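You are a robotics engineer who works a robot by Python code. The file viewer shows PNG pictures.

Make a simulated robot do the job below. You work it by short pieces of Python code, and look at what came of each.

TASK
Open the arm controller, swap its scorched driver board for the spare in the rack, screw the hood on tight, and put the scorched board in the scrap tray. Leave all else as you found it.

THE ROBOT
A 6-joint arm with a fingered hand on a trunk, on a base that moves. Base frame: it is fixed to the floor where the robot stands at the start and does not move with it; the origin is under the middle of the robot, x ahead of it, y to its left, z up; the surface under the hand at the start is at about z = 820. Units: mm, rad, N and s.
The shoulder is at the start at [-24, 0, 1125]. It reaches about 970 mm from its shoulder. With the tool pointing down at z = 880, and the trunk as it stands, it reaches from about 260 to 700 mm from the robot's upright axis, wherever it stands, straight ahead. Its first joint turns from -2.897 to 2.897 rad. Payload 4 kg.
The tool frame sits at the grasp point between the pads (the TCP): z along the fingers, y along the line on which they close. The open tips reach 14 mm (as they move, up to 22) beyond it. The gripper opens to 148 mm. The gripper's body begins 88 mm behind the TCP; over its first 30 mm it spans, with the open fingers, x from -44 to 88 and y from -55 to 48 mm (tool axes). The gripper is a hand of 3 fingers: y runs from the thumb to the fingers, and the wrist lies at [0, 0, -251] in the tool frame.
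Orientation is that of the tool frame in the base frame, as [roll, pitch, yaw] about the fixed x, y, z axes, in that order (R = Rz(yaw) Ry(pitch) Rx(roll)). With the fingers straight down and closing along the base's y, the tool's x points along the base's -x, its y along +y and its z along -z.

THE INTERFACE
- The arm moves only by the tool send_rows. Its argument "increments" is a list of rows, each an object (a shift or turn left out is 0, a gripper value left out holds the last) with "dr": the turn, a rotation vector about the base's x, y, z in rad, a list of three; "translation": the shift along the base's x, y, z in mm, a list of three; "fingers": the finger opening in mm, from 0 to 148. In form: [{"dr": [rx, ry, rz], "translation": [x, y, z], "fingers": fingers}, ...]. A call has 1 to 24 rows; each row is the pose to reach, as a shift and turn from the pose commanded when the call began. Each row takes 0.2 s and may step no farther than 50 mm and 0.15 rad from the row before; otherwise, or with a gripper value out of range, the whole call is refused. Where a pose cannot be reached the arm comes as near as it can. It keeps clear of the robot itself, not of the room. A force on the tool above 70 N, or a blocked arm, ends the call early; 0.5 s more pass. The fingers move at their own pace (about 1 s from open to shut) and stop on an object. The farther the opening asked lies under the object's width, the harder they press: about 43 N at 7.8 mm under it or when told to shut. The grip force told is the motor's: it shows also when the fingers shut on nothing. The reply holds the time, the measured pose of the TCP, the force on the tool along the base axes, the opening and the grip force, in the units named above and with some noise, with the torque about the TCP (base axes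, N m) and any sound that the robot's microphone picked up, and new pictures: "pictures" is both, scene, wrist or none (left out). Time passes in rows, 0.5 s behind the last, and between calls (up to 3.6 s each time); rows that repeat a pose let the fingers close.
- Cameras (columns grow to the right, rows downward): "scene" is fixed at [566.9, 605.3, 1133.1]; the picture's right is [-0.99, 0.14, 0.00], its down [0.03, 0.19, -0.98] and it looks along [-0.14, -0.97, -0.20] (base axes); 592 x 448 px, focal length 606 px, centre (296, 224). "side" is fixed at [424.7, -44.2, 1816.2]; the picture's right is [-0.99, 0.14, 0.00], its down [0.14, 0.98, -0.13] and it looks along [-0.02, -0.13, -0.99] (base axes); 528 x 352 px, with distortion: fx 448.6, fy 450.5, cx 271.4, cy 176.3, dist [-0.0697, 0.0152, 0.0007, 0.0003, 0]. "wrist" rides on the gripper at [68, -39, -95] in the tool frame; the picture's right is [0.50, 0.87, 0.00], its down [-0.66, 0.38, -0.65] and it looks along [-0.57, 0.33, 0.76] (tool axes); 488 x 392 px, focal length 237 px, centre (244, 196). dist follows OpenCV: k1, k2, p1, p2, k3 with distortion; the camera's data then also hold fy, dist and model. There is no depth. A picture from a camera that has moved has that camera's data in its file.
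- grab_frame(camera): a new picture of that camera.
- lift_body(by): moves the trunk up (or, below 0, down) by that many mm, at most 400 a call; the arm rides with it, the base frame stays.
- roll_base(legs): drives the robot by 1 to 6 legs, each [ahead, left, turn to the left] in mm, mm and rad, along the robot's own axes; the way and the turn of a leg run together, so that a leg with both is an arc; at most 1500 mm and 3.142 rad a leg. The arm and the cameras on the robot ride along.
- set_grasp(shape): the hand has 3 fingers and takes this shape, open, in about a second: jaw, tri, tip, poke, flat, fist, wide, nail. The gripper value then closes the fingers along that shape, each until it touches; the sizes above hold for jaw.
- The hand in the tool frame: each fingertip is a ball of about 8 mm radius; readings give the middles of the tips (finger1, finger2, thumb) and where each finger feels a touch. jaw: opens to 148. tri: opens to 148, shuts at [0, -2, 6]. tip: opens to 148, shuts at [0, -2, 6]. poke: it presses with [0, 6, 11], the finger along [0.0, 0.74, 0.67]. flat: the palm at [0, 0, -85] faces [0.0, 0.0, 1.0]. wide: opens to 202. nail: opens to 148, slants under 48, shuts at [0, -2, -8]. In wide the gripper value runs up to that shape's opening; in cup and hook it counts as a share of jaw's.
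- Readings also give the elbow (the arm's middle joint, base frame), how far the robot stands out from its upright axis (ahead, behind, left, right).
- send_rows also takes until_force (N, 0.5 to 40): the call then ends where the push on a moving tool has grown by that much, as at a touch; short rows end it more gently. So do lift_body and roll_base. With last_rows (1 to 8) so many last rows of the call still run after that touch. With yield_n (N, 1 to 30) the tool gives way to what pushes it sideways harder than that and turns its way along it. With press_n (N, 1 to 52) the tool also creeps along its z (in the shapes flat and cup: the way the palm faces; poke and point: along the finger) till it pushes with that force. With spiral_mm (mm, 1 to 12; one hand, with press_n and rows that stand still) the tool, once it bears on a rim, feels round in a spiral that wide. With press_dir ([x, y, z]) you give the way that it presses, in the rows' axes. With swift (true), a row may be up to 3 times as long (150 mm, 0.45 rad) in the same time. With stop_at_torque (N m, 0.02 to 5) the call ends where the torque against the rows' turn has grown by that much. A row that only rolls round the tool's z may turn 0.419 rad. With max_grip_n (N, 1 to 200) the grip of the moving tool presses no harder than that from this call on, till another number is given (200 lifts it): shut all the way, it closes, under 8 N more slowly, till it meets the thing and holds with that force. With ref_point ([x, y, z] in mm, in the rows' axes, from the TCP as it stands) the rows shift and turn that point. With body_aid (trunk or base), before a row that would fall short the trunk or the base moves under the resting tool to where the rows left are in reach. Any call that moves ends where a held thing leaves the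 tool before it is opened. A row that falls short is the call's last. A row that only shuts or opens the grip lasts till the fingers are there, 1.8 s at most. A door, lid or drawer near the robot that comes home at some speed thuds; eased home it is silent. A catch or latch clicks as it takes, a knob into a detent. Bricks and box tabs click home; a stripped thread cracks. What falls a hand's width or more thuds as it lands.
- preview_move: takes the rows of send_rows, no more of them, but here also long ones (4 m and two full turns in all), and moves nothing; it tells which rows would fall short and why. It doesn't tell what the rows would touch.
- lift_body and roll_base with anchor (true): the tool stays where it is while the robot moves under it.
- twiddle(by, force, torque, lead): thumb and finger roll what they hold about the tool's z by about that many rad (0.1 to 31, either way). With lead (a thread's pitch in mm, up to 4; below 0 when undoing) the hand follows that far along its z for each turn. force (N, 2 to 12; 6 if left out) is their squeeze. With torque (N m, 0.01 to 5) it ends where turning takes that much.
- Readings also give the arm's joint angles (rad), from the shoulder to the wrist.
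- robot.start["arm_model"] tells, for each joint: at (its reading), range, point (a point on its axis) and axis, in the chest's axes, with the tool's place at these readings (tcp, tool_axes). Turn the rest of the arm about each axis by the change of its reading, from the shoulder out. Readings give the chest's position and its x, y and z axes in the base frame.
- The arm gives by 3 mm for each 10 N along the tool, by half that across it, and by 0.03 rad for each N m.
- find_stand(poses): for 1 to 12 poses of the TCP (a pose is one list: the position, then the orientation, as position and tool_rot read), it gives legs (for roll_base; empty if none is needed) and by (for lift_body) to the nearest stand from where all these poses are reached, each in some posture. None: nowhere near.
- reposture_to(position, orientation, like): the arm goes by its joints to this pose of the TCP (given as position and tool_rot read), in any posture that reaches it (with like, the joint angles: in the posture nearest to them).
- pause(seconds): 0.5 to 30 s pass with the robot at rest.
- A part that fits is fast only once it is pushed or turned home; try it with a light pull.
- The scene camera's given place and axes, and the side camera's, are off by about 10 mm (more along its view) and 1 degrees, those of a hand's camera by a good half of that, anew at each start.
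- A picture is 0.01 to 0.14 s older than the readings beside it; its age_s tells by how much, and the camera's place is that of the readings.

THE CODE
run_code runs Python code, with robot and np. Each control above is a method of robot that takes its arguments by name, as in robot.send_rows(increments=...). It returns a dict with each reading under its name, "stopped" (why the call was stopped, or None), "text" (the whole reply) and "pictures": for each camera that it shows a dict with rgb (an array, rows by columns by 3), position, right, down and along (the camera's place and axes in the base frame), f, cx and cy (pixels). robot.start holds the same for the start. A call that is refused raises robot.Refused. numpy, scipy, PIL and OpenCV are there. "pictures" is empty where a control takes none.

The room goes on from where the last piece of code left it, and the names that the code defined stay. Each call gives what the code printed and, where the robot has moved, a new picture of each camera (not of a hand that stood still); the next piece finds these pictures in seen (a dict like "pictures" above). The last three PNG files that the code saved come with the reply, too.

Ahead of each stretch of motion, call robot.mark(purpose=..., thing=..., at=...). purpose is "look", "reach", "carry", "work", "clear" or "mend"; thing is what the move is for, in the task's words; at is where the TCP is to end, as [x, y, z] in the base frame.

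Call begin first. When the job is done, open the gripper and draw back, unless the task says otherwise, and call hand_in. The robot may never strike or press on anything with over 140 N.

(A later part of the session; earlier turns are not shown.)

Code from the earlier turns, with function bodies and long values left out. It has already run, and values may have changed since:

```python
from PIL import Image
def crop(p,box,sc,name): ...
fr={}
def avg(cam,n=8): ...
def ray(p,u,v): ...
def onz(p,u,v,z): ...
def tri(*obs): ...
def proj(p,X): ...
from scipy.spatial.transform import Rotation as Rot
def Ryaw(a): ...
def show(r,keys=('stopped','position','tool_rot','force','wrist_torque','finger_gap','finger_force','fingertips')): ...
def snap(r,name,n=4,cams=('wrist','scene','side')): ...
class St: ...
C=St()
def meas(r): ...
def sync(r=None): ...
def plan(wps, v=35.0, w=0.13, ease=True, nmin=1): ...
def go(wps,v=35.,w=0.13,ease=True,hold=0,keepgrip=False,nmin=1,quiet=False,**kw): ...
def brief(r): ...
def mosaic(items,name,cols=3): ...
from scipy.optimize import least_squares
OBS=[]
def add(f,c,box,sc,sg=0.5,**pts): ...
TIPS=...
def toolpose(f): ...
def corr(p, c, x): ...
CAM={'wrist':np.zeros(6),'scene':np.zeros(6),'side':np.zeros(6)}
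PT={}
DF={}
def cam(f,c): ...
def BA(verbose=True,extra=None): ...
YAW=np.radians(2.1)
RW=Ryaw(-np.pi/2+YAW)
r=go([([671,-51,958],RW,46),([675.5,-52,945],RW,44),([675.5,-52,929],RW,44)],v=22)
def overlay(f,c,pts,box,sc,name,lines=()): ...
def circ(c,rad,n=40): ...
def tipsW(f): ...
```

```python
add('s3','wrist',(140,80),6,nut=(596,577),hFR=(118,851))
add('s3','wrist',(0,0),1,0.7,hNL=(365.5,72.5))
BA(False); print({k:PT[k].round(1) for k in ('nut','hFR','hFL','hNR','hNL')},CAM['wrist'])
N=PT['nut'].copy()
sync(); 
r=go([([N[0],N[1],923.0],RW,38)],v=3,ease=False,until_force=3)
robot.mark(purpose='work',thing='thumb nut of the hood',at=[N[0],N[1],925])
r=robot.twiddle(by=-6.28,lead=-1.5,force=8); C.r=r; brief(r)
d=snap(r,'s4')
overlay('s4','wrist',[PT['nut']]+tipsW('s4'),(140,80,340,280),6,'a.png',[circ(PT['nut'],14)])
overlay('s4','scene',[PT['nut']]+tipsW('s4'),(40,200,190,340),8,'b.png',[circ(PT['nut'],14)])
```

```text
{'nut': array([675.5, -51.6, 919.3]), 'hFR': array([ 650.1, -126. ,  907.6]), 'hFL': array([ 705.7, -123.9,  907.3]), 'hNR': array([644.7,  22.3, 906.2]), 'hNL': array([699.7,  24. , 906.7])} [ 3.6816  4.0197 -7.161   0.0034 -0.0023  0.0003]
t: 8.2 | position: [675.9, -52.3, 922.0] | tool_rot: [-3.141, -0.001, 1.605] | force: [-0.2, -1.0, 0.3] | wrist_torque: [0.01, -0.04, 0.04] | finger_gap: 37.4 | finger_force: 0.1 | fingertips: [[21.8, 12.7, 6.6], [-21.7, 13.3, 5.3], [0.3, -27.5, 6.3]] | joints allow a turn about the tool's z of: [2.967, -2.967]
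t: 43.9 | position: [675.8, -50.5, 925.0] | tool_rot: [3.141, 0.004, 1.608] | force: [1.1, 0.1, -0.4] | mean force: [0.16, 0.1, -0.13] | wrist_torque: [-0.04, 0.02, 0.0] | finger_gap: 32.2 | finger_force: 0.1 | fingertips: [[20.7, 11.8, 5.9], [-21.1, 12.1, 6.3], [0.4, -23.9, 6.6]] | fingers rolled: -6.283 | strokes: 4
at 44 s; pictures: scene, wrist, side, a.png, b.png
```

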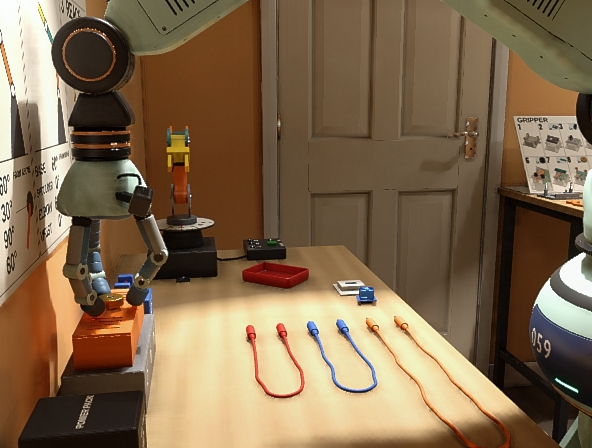

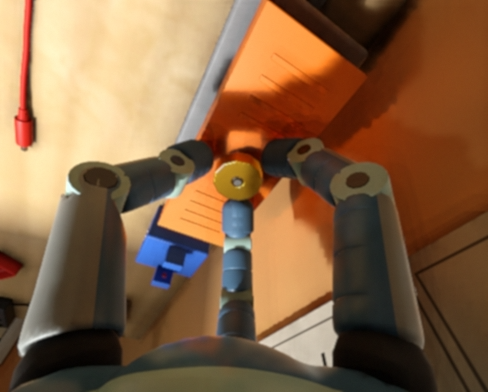

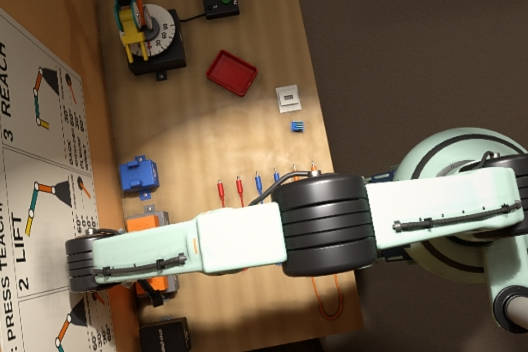

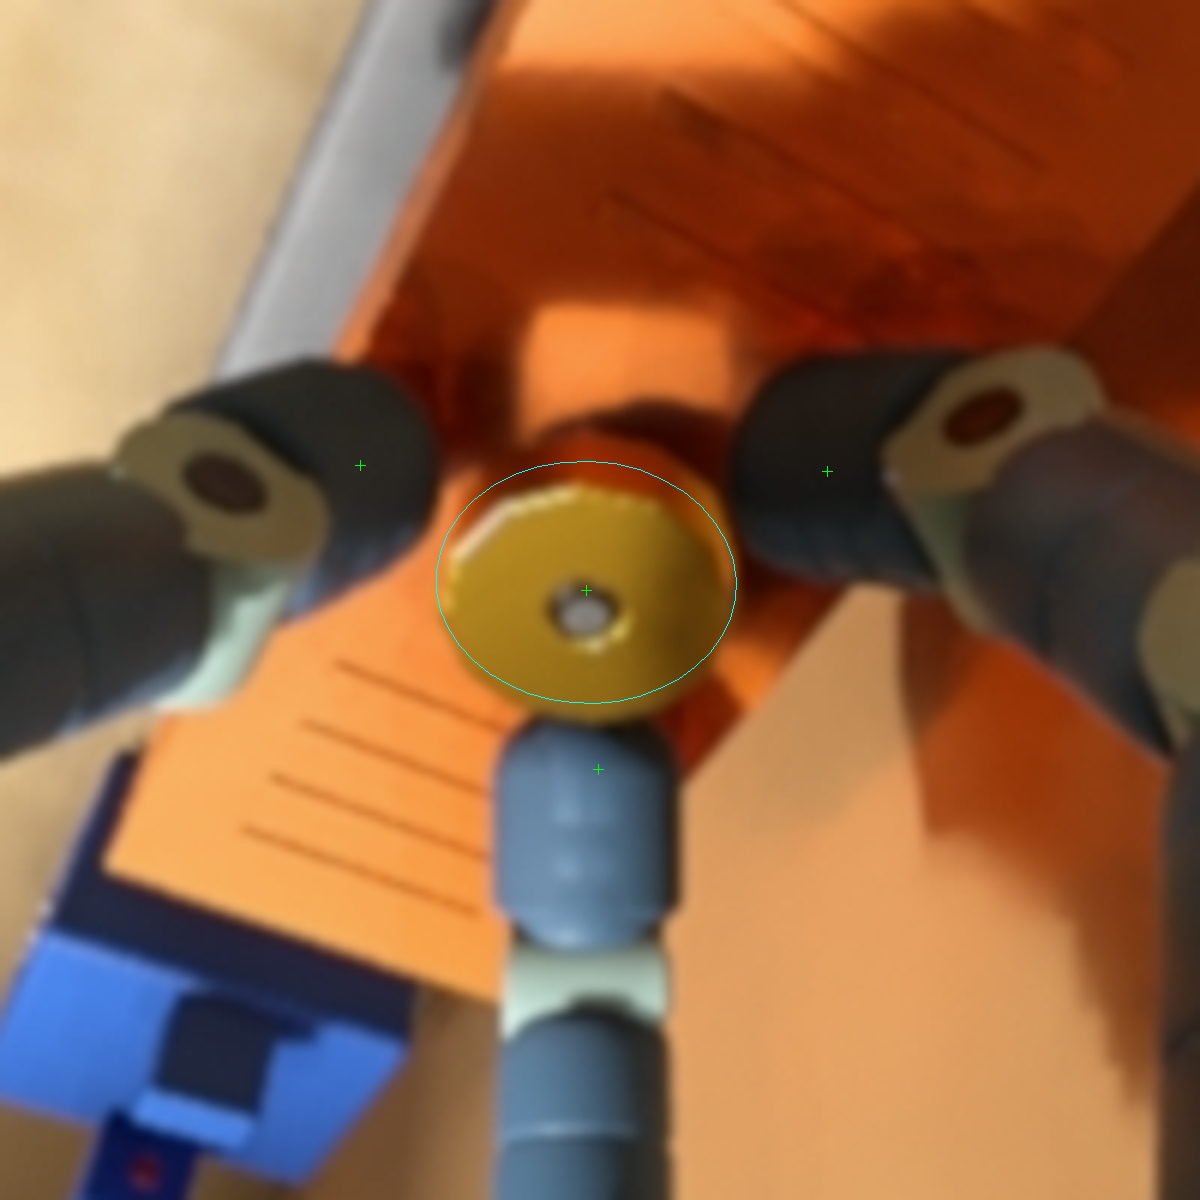

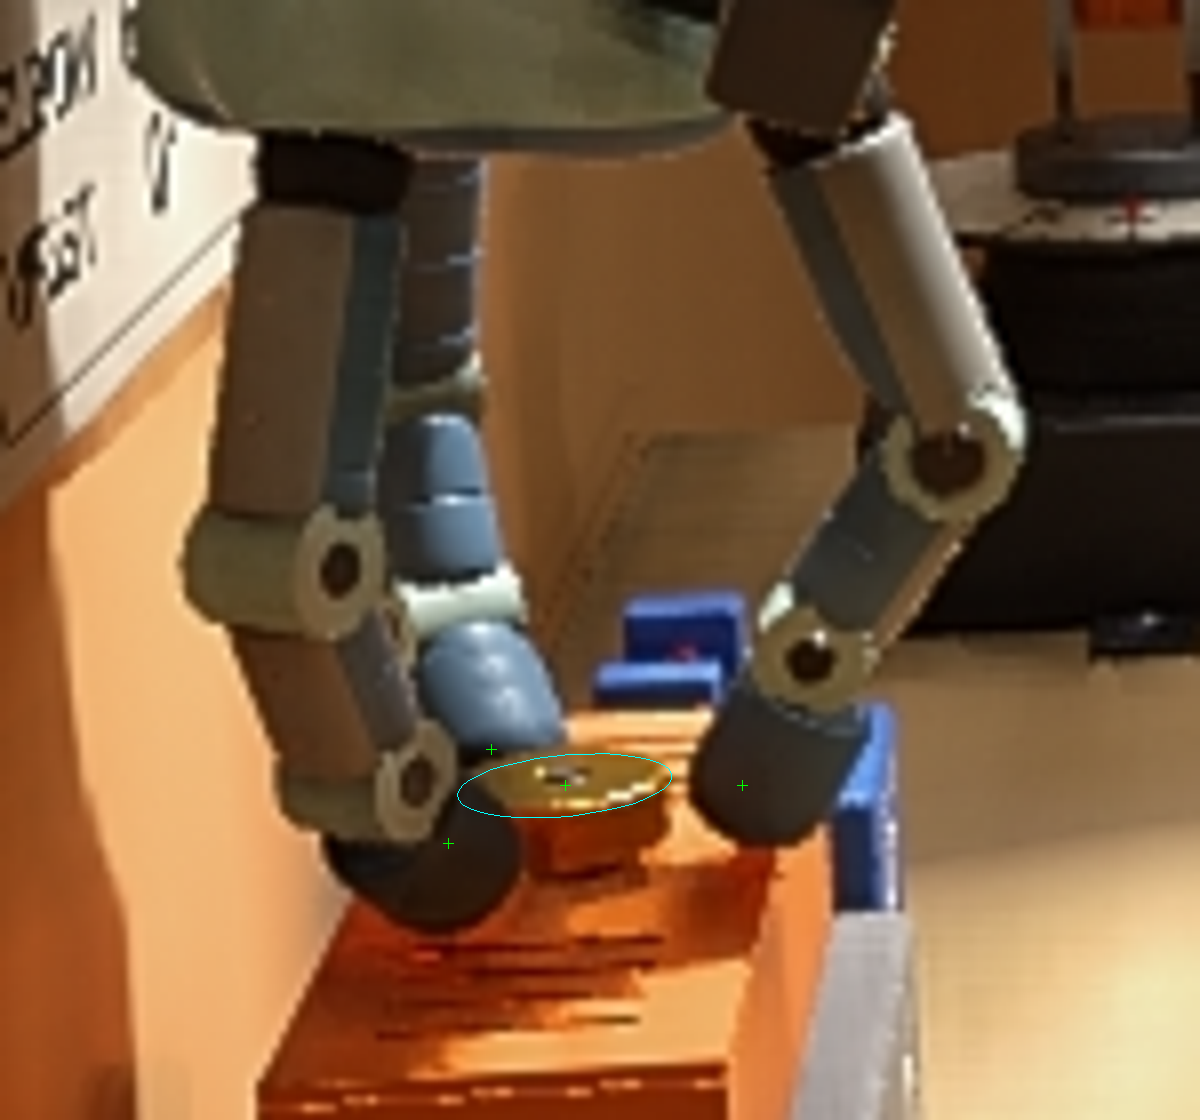

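```python
import time; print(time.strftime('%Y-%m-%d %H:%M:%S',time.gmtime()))
r=robot.twiddle(by=-12.6,lead=-0.8,force=8); C.r=r; brief(r)
d=snap(r,'s5')
overlay('s5','wrist',[PT['nut']]+tipsW('s5'),(140,80,340,280),6,'a.png',[circ(PT['nut'],14)])
mosaic([(fr[k]['scene'],(80,275,150,325),10) for k in ('s2','s3','s4','s5')],'b.png',2)
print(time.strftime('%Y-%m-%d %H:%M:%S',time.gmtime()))
```

```text
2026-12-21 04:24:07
t: 104.2 | position: [676.6, -50.1, 926.3] | tool_rot: [3.136, 0.016, 1.65] | force: [-0.2, -0.1, 0.8] | mean force: [-0.27, -0.12, -0.09] | wrist_torque: [-0.02, 0.0, 0.01] | finger_gap: 33.0 | finger_force: 0.0 | fingertips: [[22.0, 12.5, 6.1], [-22.5, 11.6, 5.2], [0.5, -24.7, 6.2]] | fingers rolled: -12.601 | strokes: 6
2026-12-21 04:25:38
at 104 s; pictures: scene, wrist, side, a.png, b.png
```

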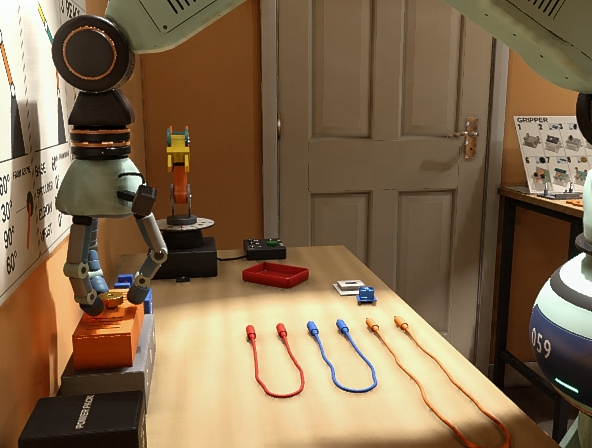

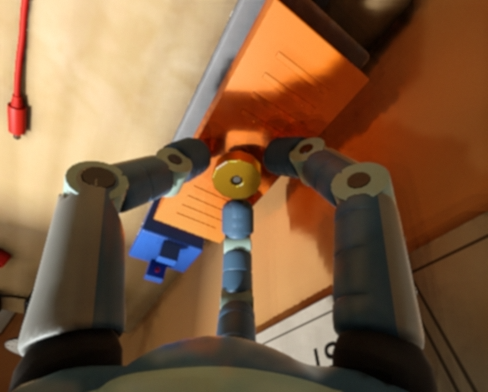

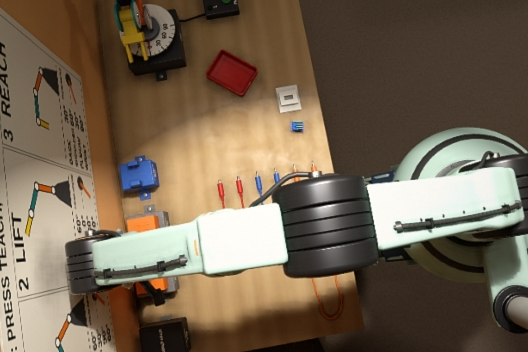

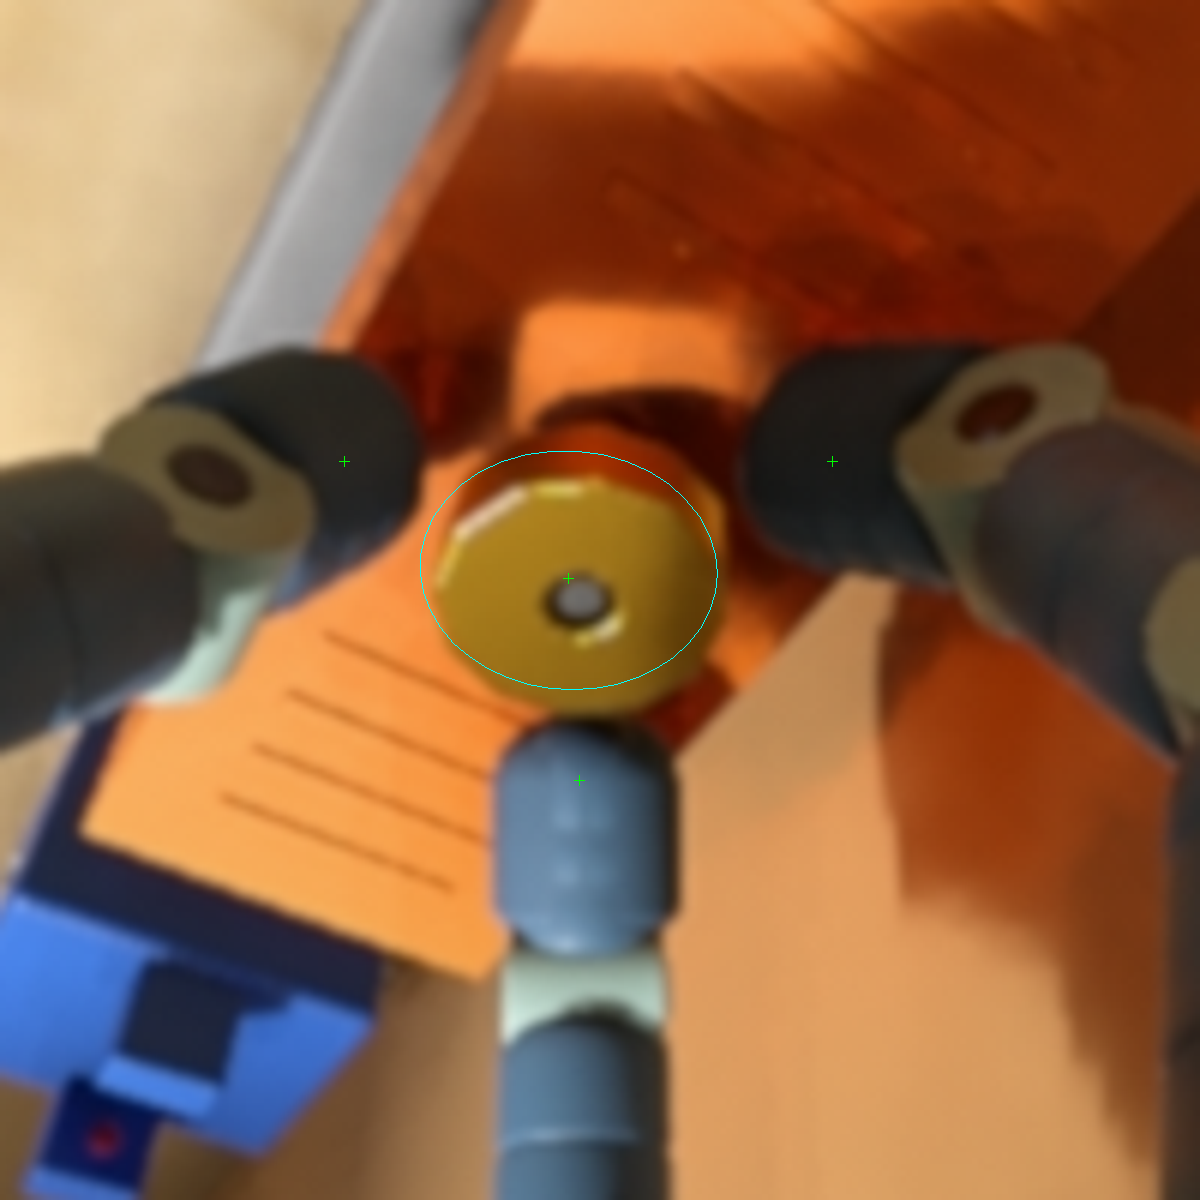

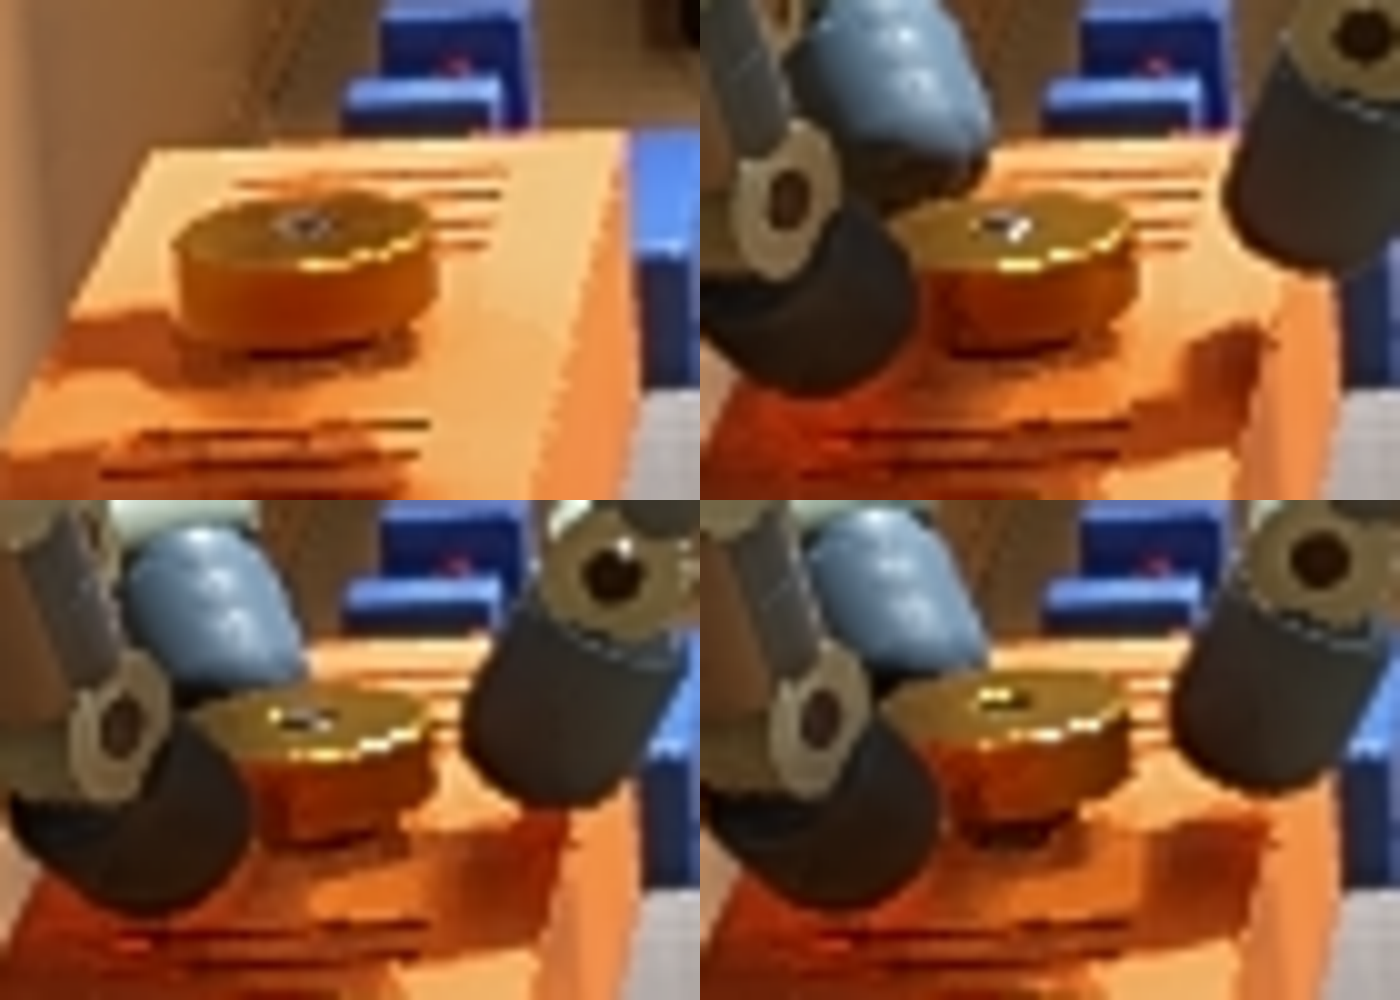

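```python
for k in ('s3','s4','s5'): print(fr[k]['r']['text'],'\n')
p=cam('s4','scene')
o,dd=ray(p,40+1027/8,200+430/8); X=o+dd*(-51-o[1])/dd[1]; print('thumb knuckle',X, toolpose('s4')[0])
crop(fr['s5']['scene'],(0,0,220,380),4,'a.png')
```

```text
t: 7.4
position: [674.7, -50.8, 928.6]
tool_rot: [-3.141, -0.001, 1.605]
force: [0.2, -0.7, 0.3]
wrist_torque: [0.03, -0.03, -0.01]
finger_gap: 43.7
finger_force: 0.1
shape: tip
fingertips: [[26.4, 15.0, 6.5], [-25.3, 14.6, 6.1], [0.1, -30.4, 6.8]]
joint angles: [-0.016, 0.75, 0.0, 1.26, -0.002, 1.002, -0.017]
elbow: [363.6, -58.9, 1333.9]
joints allow a turn about the tool's z of: [2.967, -2.967]
trunk travel left (down, up): [-275.0, 42.0]
robot x, y, heading: [74.9, -64.6, -0.0]
stands out: [649.0, 278.0, 359.0, 260.0]
chest position: [21.0, -59.9, 1130.1]
chest axes: [[0.9912, 0.0, -0.1323], [0.0, 1.0, 0.0], [0.1323, 0.0, 0.9912]] 

t: 43.9
position: [675.8, -50.5, 925.0]
tool_rot: [3.141, 0.004, 1.608]
force: [1.1, 0.1, -0.4]
mean force: [0.16, 0.1, -0.13]
wrist_torque: [-0.04, 0.02, 0.0]
finger_gap: 32.2
finger_force: 0.1
shape: tip
fingertips: [[20.7, 11.8, 5.9], [-21.1, 12.1, 6.3], [0.4, -23.9, 6.6]]
joint angles: [-0.017, 0.756, 0.0, 1.26, -0.009, 0.991, -0.016]
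elbow: [365.2, -55.1, 1333.8]
trunk travel left (down, up): [-275.0, 42.0]
robot x, y, heading: [74.9, -64.6, -0.0]
stands out: [649.0, 278.0, 359.0, 260.0]
chest position: [20.9, -59.9, 1130.1]
chest axes: [[0.9912, 0.0, -0.1322], [0.0, 1.0, 0.0], [0.1322, 0.0, 0.9912]]
fingers rolled: -6.283
strokes: 4 

t: 104.2
position: [676.6, -50.1, 926.3]
tool_rot: [3.136, 0.016, 1.65]
force: [-0.2, -0.1, 0.8]
mean force: [-0.27, -0.12, -0.09]
wrist_torque: [-0.02, 0.0, 0.01]
finger_gap: 33.0
finger_force: 0.0
shape: tip
fingertips: [[22.0, 12.5, 6.1], [-22.5, 11.6, 5.2], [0.5, -24.7, 6.2]]
joint angles: [-0.021, 0.752, 0.0, 1.264, -0.021, 0.988, -0.047]
elbow: [366.5, -55.5, 1330.4]
trunk travel left (down, up): [-275.0, 42.0]
robot x, y, heading: [74.9, -64.6, -0.0]
stands out: [650.0, 278.0, 359.0, 260.0]
chest position: [20.9, -59.9, 1130.1]
chest axes: [[0.9912, 0.0, -0.1322], [0.0, 1.0, 0.0], [0.1322, 0.0, 0.9912]]
fingers rolled: -12.601
strokes: 6 

thumb knuckle [611.6077 -51.     967.1599] [675.8 -50.5 925. ]
at 104 s; pictures: a.png
```

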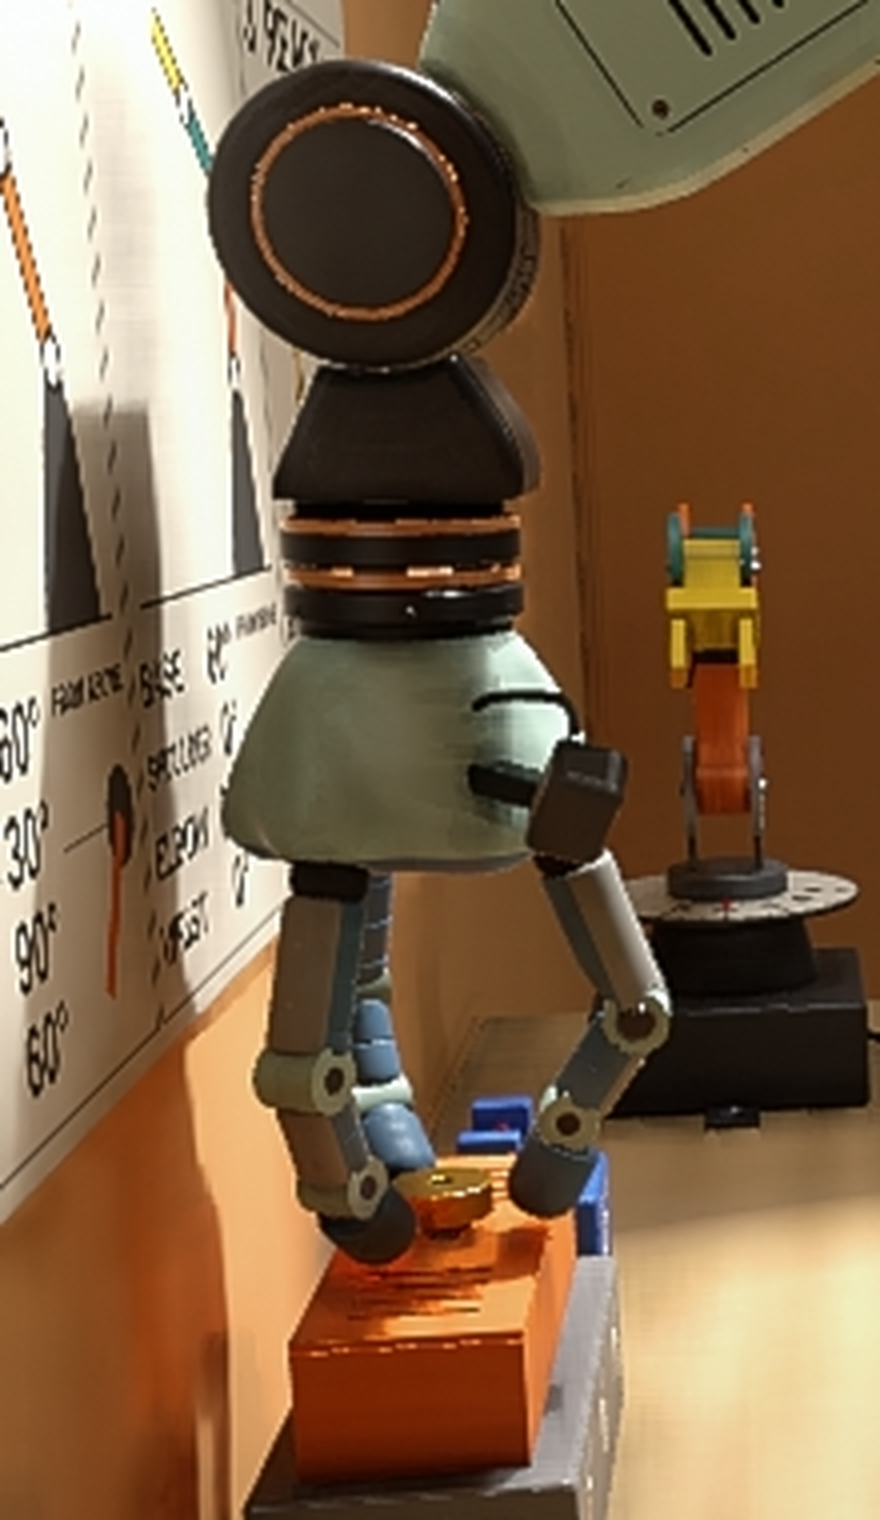

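```python
mosaic([(fr['s1']['wrist'],(90,265,360,375),5),(fr['s0']['wrist'],(90,290,360,400),5)],'a.png',1)
mosaic([(fr['s0']['scene'],(0,110,130,320),6),(fr['s0']['side'],(0,100,130,310),6)],'b.png',2)
mosaic([(fr['s2']['wrist'],(240,220,380,360),6),(fr['s4']['wrist'],(240,220,380,360),6)],'c.png',2)
```

```text
at 104 s; pictures: a.png, b.png, c.png
```

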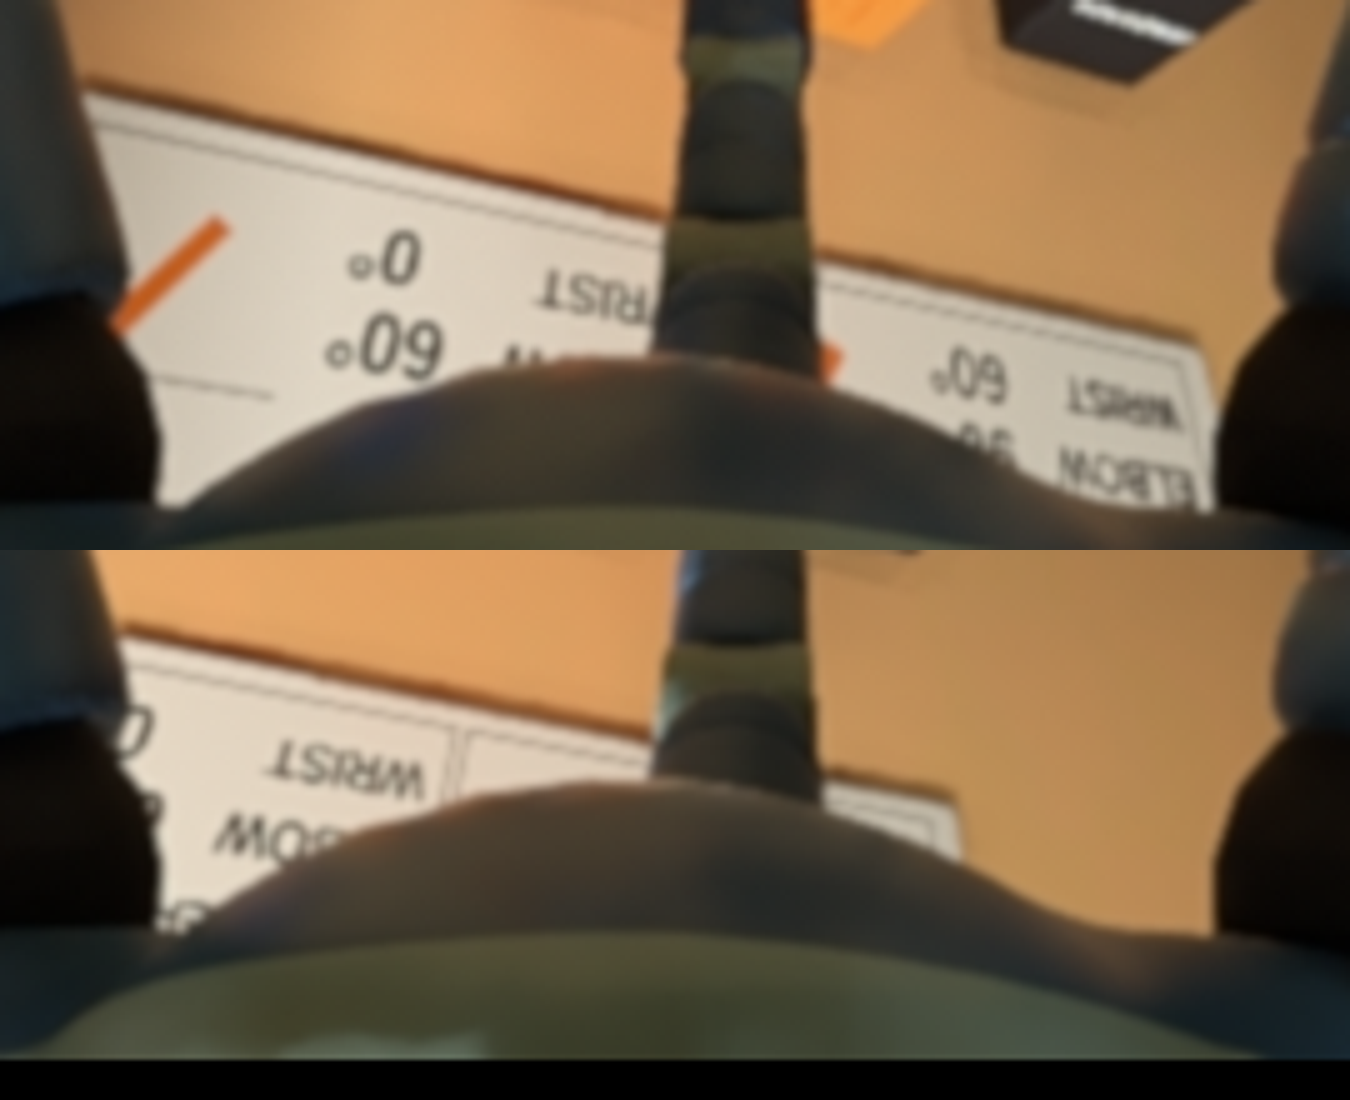

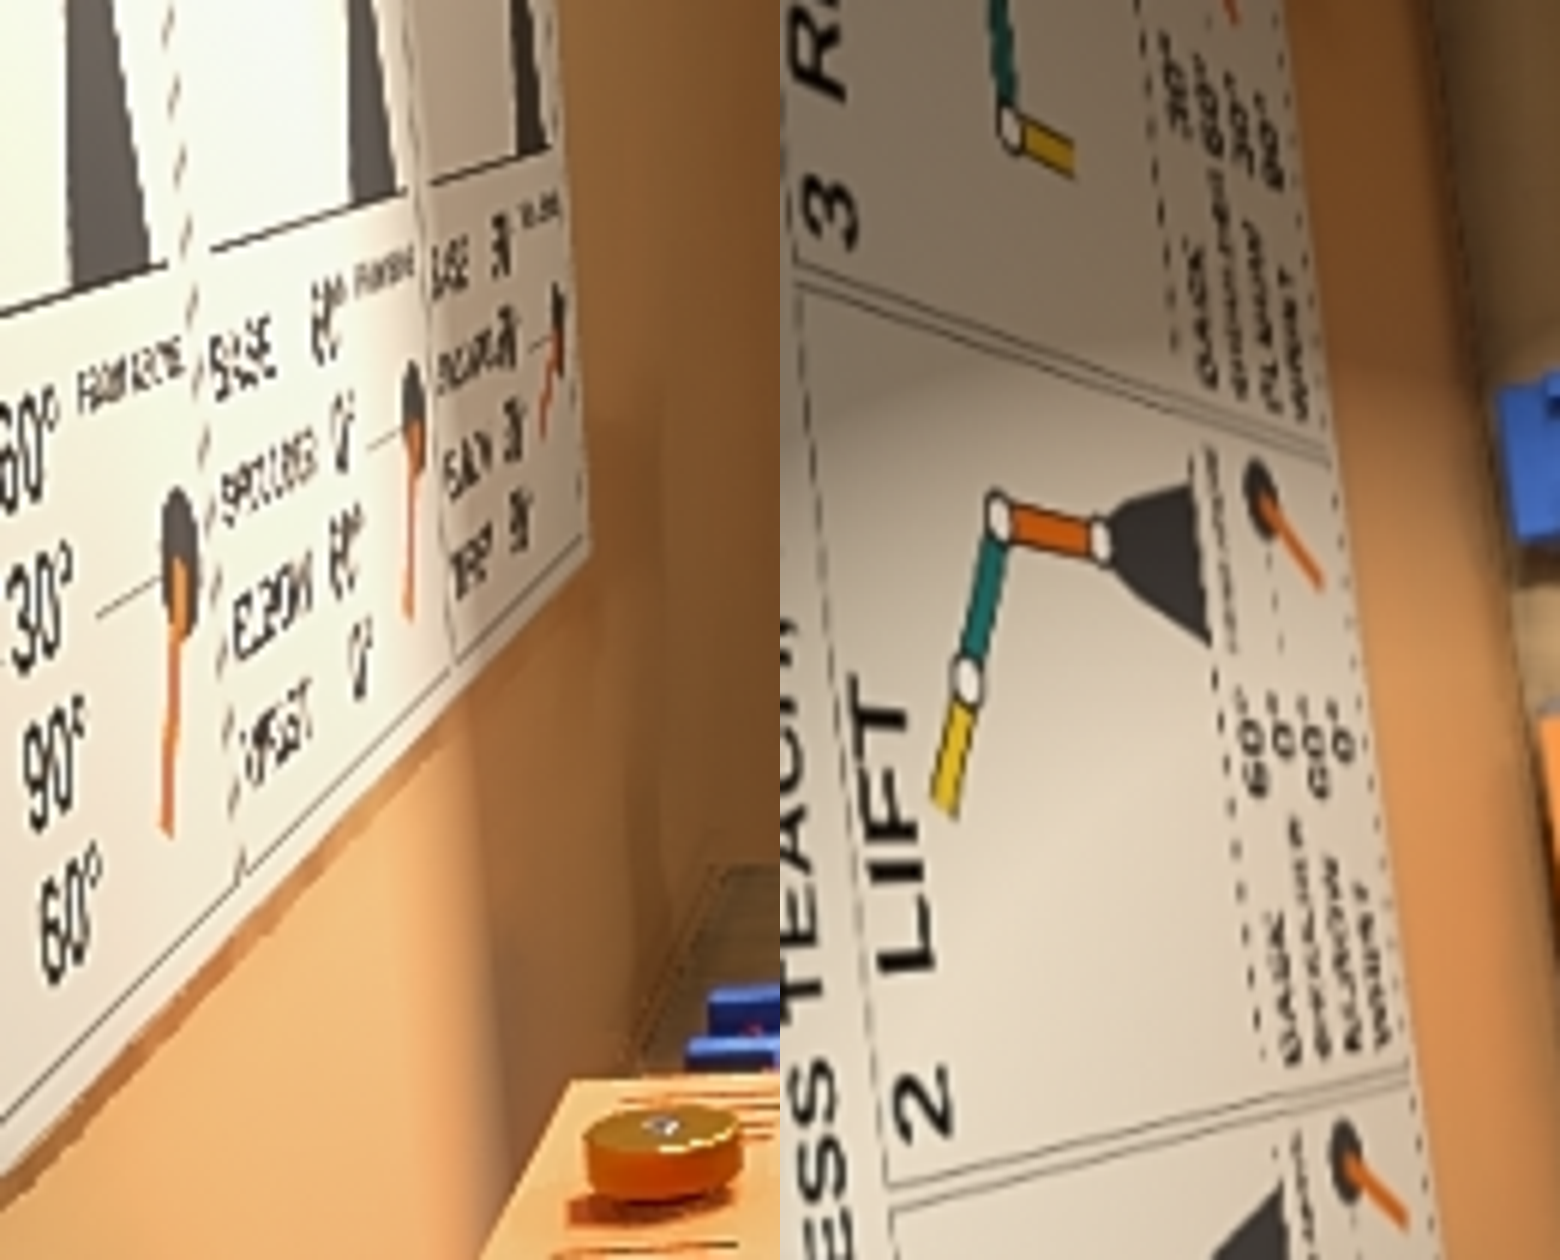

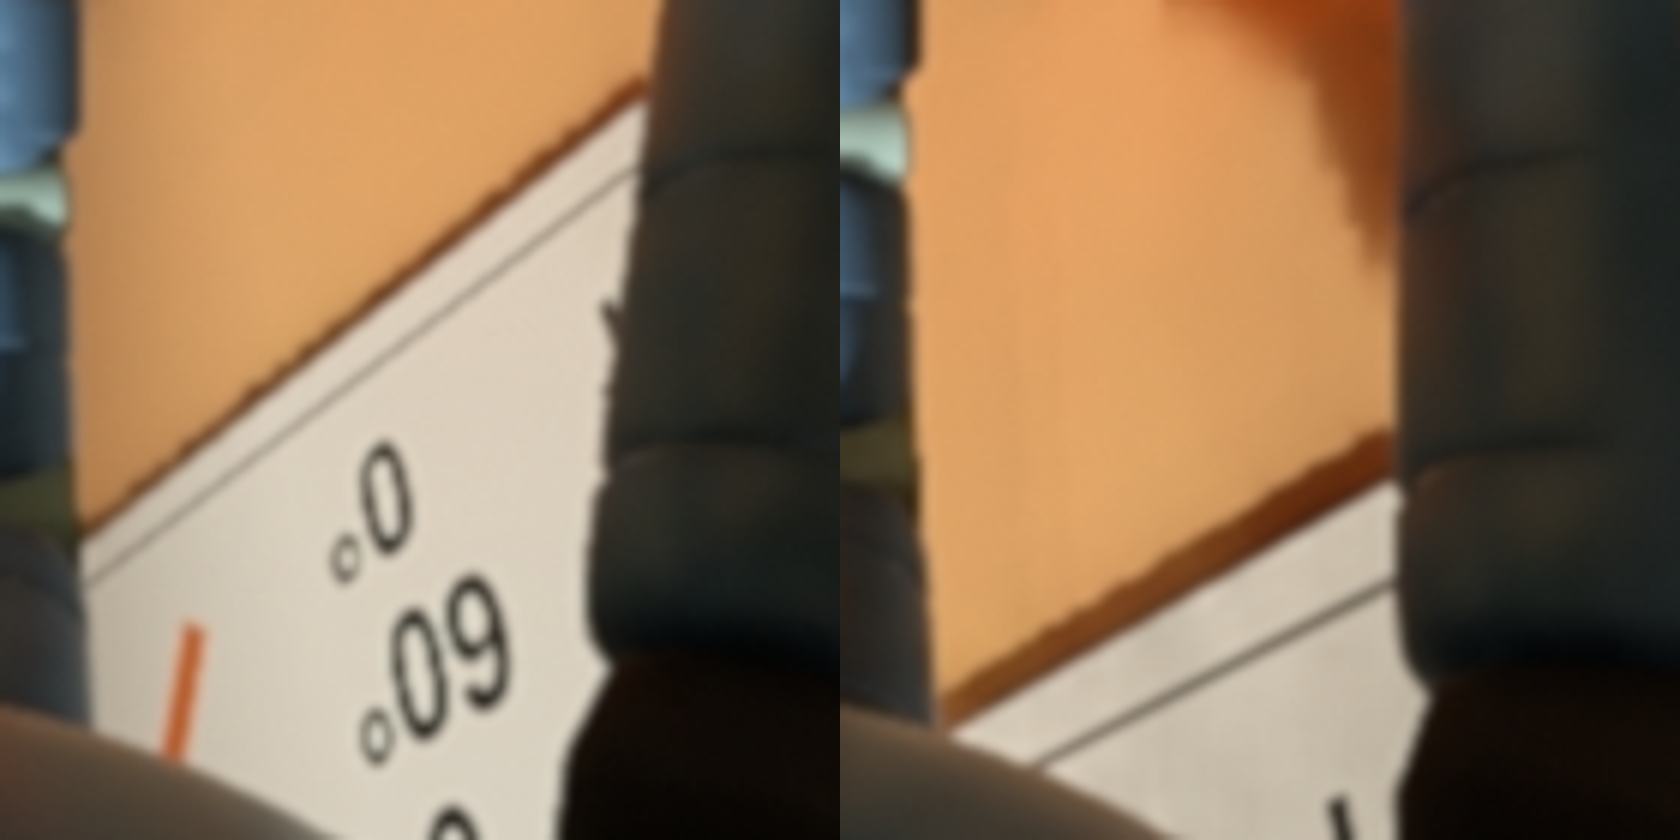

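```python
add('s1','wrist',(90,265),5,w0=(401,258),wd=(361,267),wd2=(339,355),wo=(224,222),wc=(1199,348))
add('s2','wrist',(240,220),6,w0=(386,499),wd=(346,559),wd2=(377,737),wo=(196,628))
add('s0','wrist',(90,290),5,wc=(953,802-550))
add('s0','scene',(0,110),6,0.7,wo=(408,618),w0=(360,665),wo1=(168,835))
add('s0','side',(0,100),6,0.7,wo=(1320-780,585),w0=(1343-780,744),wo1=(1405-780,1226))
BA()
n=np.array([np.cos(YAW),np.sin(YAW),0])
for k in ('w0','wd','wd2','wo','wc','wo1'): print(k,round((PT[k]-PT['nut'])@n,1))
```

```text
rms 0.6136988223246064
{'wrist': array([ 3.4139,  4.3029, -7.0104,  0.0044, -0.002 ,  0.0027]), 'scene': array([ 7.4551,  7.4211,  3.2794,  0.0051, -0.0093,  0.0004]), 'side': array([ 1.7803, -2.6648,  8.3322,  0.0079,  0.0006, -0.0016])}
bFR [ 657.6 -125.6  867.3] [4.5 1.1 4.1]
bNR [645.8  21.4 870.1] [0.8 0.9 1.1]
hFL [ 705.7 -124.4  906.9] [0.7 0.8 1.1]
hFR [ 650.  -126.5  907.2] [0.5 0.7 1. ]
hNL [700.   23.7 906.4] [0.9 0.9 1.1]
hNR [644.9  22.  905.8] [0.8 0.8 1.1]
j1 [ 637.4 -108.4  849.4] [4.2 1.3 4.3]
j2 [634.7 -53.4 850.1] [4.2 2.  4.4]
j3 [633.5   1.2 849.7] [4.3 2.8 4.4]
jb [ 651.5 -221.9  849.4] [4.5 1.  4.4]
jp [623.1 124.2 849.3] [4.5 4.7 4.7]
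nut [675.6 -52.1 919. ] [0.7 0.8 1.1]
p1 [ 517.  -168.6  825.4] [0.6 0.7 1.1]
p2 [ 475.2 -170.4  825.9] [0.6 0.7 1.1]
p3 [ 432.5 -171.8  825.9] [0.7 0.8 1.1]
p4 [ 390.1 -173.4  826.1] [0.8 0.9 1.2]
scB [ 684.4 -181.8  825.3] [1.7 0.9 2.2]
scB2 [ 689.1 -262.   821.7] [2.  1.1 2.8]
scF [ 678.8 -148.8  823.5] [1.6 0.9 2.1]
scN [674.2  45.1 817.2] [11.3  3.2 40.7]
w0 [ 738.8 -118.4  995. ] [0.8 1.  1. ]
wc [725.2 181.  970.8] [6.2 5.7 3.1]
wd [ 738.9 -128.6  999.5] [1.  1.1 1. ]
wd2 [ 739.  -128.6 1021.6] [1.  1.1 1. ]
wo [ 740.8 -167.5  995.2] [0.9 1.  1. ]
wo1 [733.8  25.8 994.5] [1.1 1.7 1.3]
big ('s1', 'wrist', 'hFL') [-0.4  0.9]
big ('s0', 'wrist', 'nut') [-0.2  1. ]
big ('s2', 'wrist', 'nut') [-0.2 -1. ]
big ('s0', 'wrist', 1) [ 2.7 -5.6]
w0 60.8
wd 60.5
wd2 60.6
wo 61.0
wc 58.1
wo1 61.0
at 104 s; pictures: none, as the robot has not moved
```

```python
for i in range(5):
    g=robot.grab_frame(camera='wrist'); p=g['pictures']['wrist']; print(g['text'],g['taken'],p['position'],p['right'],p['along'])
print(fr['s5']['wrist']['position'],fr['s5']['wrist']['right'])
for i in range(3): print(robot.preview_move(increments=[{'translation':[0,0,0]}]))
```

```text
taken  [ 632.4   14.7 1019.1] [ 0.8235  0.5674 -0.0032] [ 0.376  -0.55   -0.7458]
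taken  [ 632.4   14.7 1019.1] [ 0.8235  0.5674 -0.0032] [ 0.376  -0.55   -0.7458]
taken  [ 632.4   14.7 1019.1] [ 0.8235  0.5674 -0.0032] [ 0.376  -0.55   -0.7458]
taken  [ 632.4   14.7 1019.1] [ 0.8235  0.5674 -0.0032] [ 0.376  -0.55   -0.7458]
taken  [ 632.4   14.7 1019.1] [ 0.8235  0.5674 -0.0032] [ 0.376  -0.55   -0.7458]
[ 632.4   14.7 1019.1] [ 0.8235  0.5674 -0.0032]
{'stopped': None, 'text': 'every row is in reach\nfingertips at the last pose, as now bent (base frame): [[688.0, -28.0, 920.0], [691.0, -72.0, 920.0], [652.0, -53.0, 920.0]]', 'every row is in reach': '', 'fingertips at the last pose, as now bent (base frame)': [[688.0, -28.0, 920.0], [691.0, -72.0, 920.0], [652.0, -53.0, 920.0]], 'pictures': {}}
{'stopped': None, 'text': 'every row is in reach\nfingertips at the last pose, as now bent (base frame): [[688.0, -28.0, 920.0], [691.0, -72.0, 920.0], [652.0, -53.0, 920.0]]', 'every row is in reach': '', 'fingertips at the last pose, as now bent (base frame)': [[688.0, -28.0, 920.0], [691.0, -72.0, 920.0], [652.0, -53.0, 920.0]], 'pictures': {}}
{'stopped': None, 'text': 'every row is in reach\nfingertips at the last pose, as now bent (base frame): [[688.0, -28.0, 920.0], [691.0, -72.0, 920.0], [652.0, -53.0, 920.0]]', 'every row is in reach': '', 'fingertips at the last pose, as now bent (base frame)': [[688.0, -28.0, 920.0], [691.0, -72.0, 920.0], [652.0, -53.0, 920.0]], 'pictures': {}}
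at 104 s; pictures: scene, wrist, side
```

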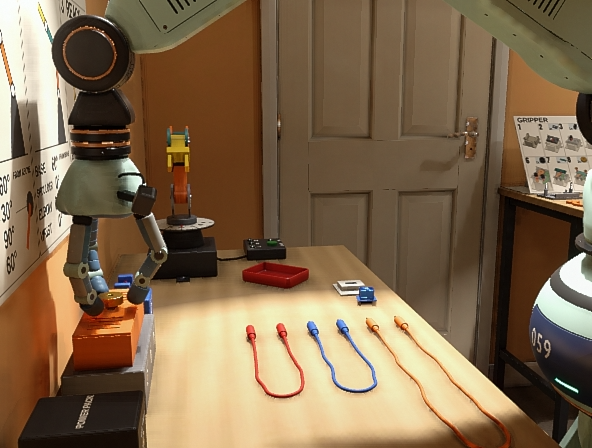

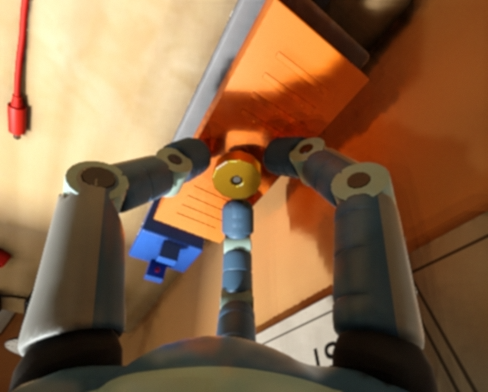

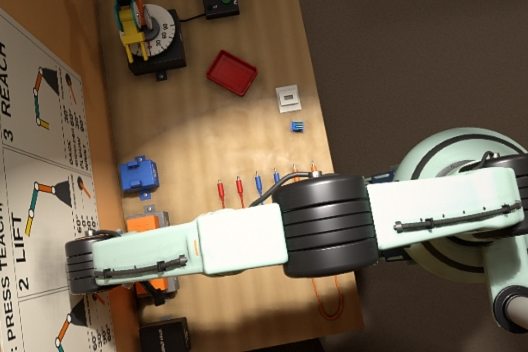

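```python
def rowsabs(L):
    rows=[]
    for p,R,g in L:
        q={'translation':(np.array(p,float)-C.p).round(4).tolist(),'dr':(R*C.R.inv()).as_rotvec().round(6).tolist()}
        if g is not None: q['fingers']=float(g)
        rows.append(q)
    return rows
def send(L,quiet=False,**kw):
    r=robot.send_rows(increments=rowsabs(L),**kw); C.r=r
    if r['stopped'] or 'press_n' in kw or 'yield_n' in kw: sync(r)
    else: C.p,C.R=np.array(L[-1][0],float),L[-1][1]
    gs=[x[2] for x in L if x[2] is not None]
    if gs: C.g=gs[-1]
    if not quiet: brief(r)
    return r
def Rt(th): return Ryaw(-np.pi/2+YAW+th)
def centre(r):
    p,R=meas(r); T=np.array(r['fingertips']); A=2*(T[1:,:2]-T[0,:2]); b=(T[1:,:2]**2).sum(1)-(T[0,:2]**2).sum()
    c=np.linalg.solve(A,b); return (p+R.apply([c[0],c[1],T[:,2].mean()])).round(1), round(float(np.linalg.norm(T[0,:2]-c)),1)
sync()
TH=0.46; OP=35; CL=18
P0=np.array([675.7,-51.5,924.8])
robot.mark(purpose='work',thing='thumb nut of the hood',at=P0.tolist())
rows,_,_,_=plan([(P0,Rt(-TH),OP)],w=0.14,ease=False)
L=[(C.p+np.array(q['translation']),Rot.from_rotvec(q['dr'])*C.R,OP) for q in rows]
L[-1]=(P0,Rt(-TH),OP)
def fwd(P,s=1): return [(P,Rt(-s*TH),CL)]+[(P,Rt(s*a),CL) for a in (-TH/3,TH/3,TH)]
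def back(P,s=1): return [(P,Rt(s*TH),OP)]+[(P,Rt(s*a),OP) for a in (TH/3,-TH/3,-TH)]
L+=fwd(P0)+back(P0)+fwd(P0)
r=send(L,max_grip_n=10); print(centre(r))
d=snap(r,'s6')
crop(d['wrist'],(140,80,340,280),5,'a.png')
mosaic([(fr[k]['scene'],(80,275,150,325),10) for k in ('s5','s6')],'b.png',2)
```

```text
t: 110.5 | position: [676.3, -50.9, 924.2] | tool_rot: [-3.14, -0.005, 2.075] | force: [1.5, 3.0, 0.0] | wrist_torque: [0.01, -0.03, 0.01] | finger_gap: 25.8 | finger_force: 10.0 | fingertips: [[15.9, 9.8, 5.1], [-16.7, 10.6, 5.3], [0.3, -18.9, 5.1]] | touch: [[11.5, 5.7, 5.1], [-11.9, 5.0, 4.9], [-0.6, -12.8, 4.8]] | joints allow a turn about the tool's z of: [3.491, -2.443]
(array([676.8, -51.3, 919. ]), 19.1)
at 110 s; pictures: scene, wrist, side, a.png, b.png
```

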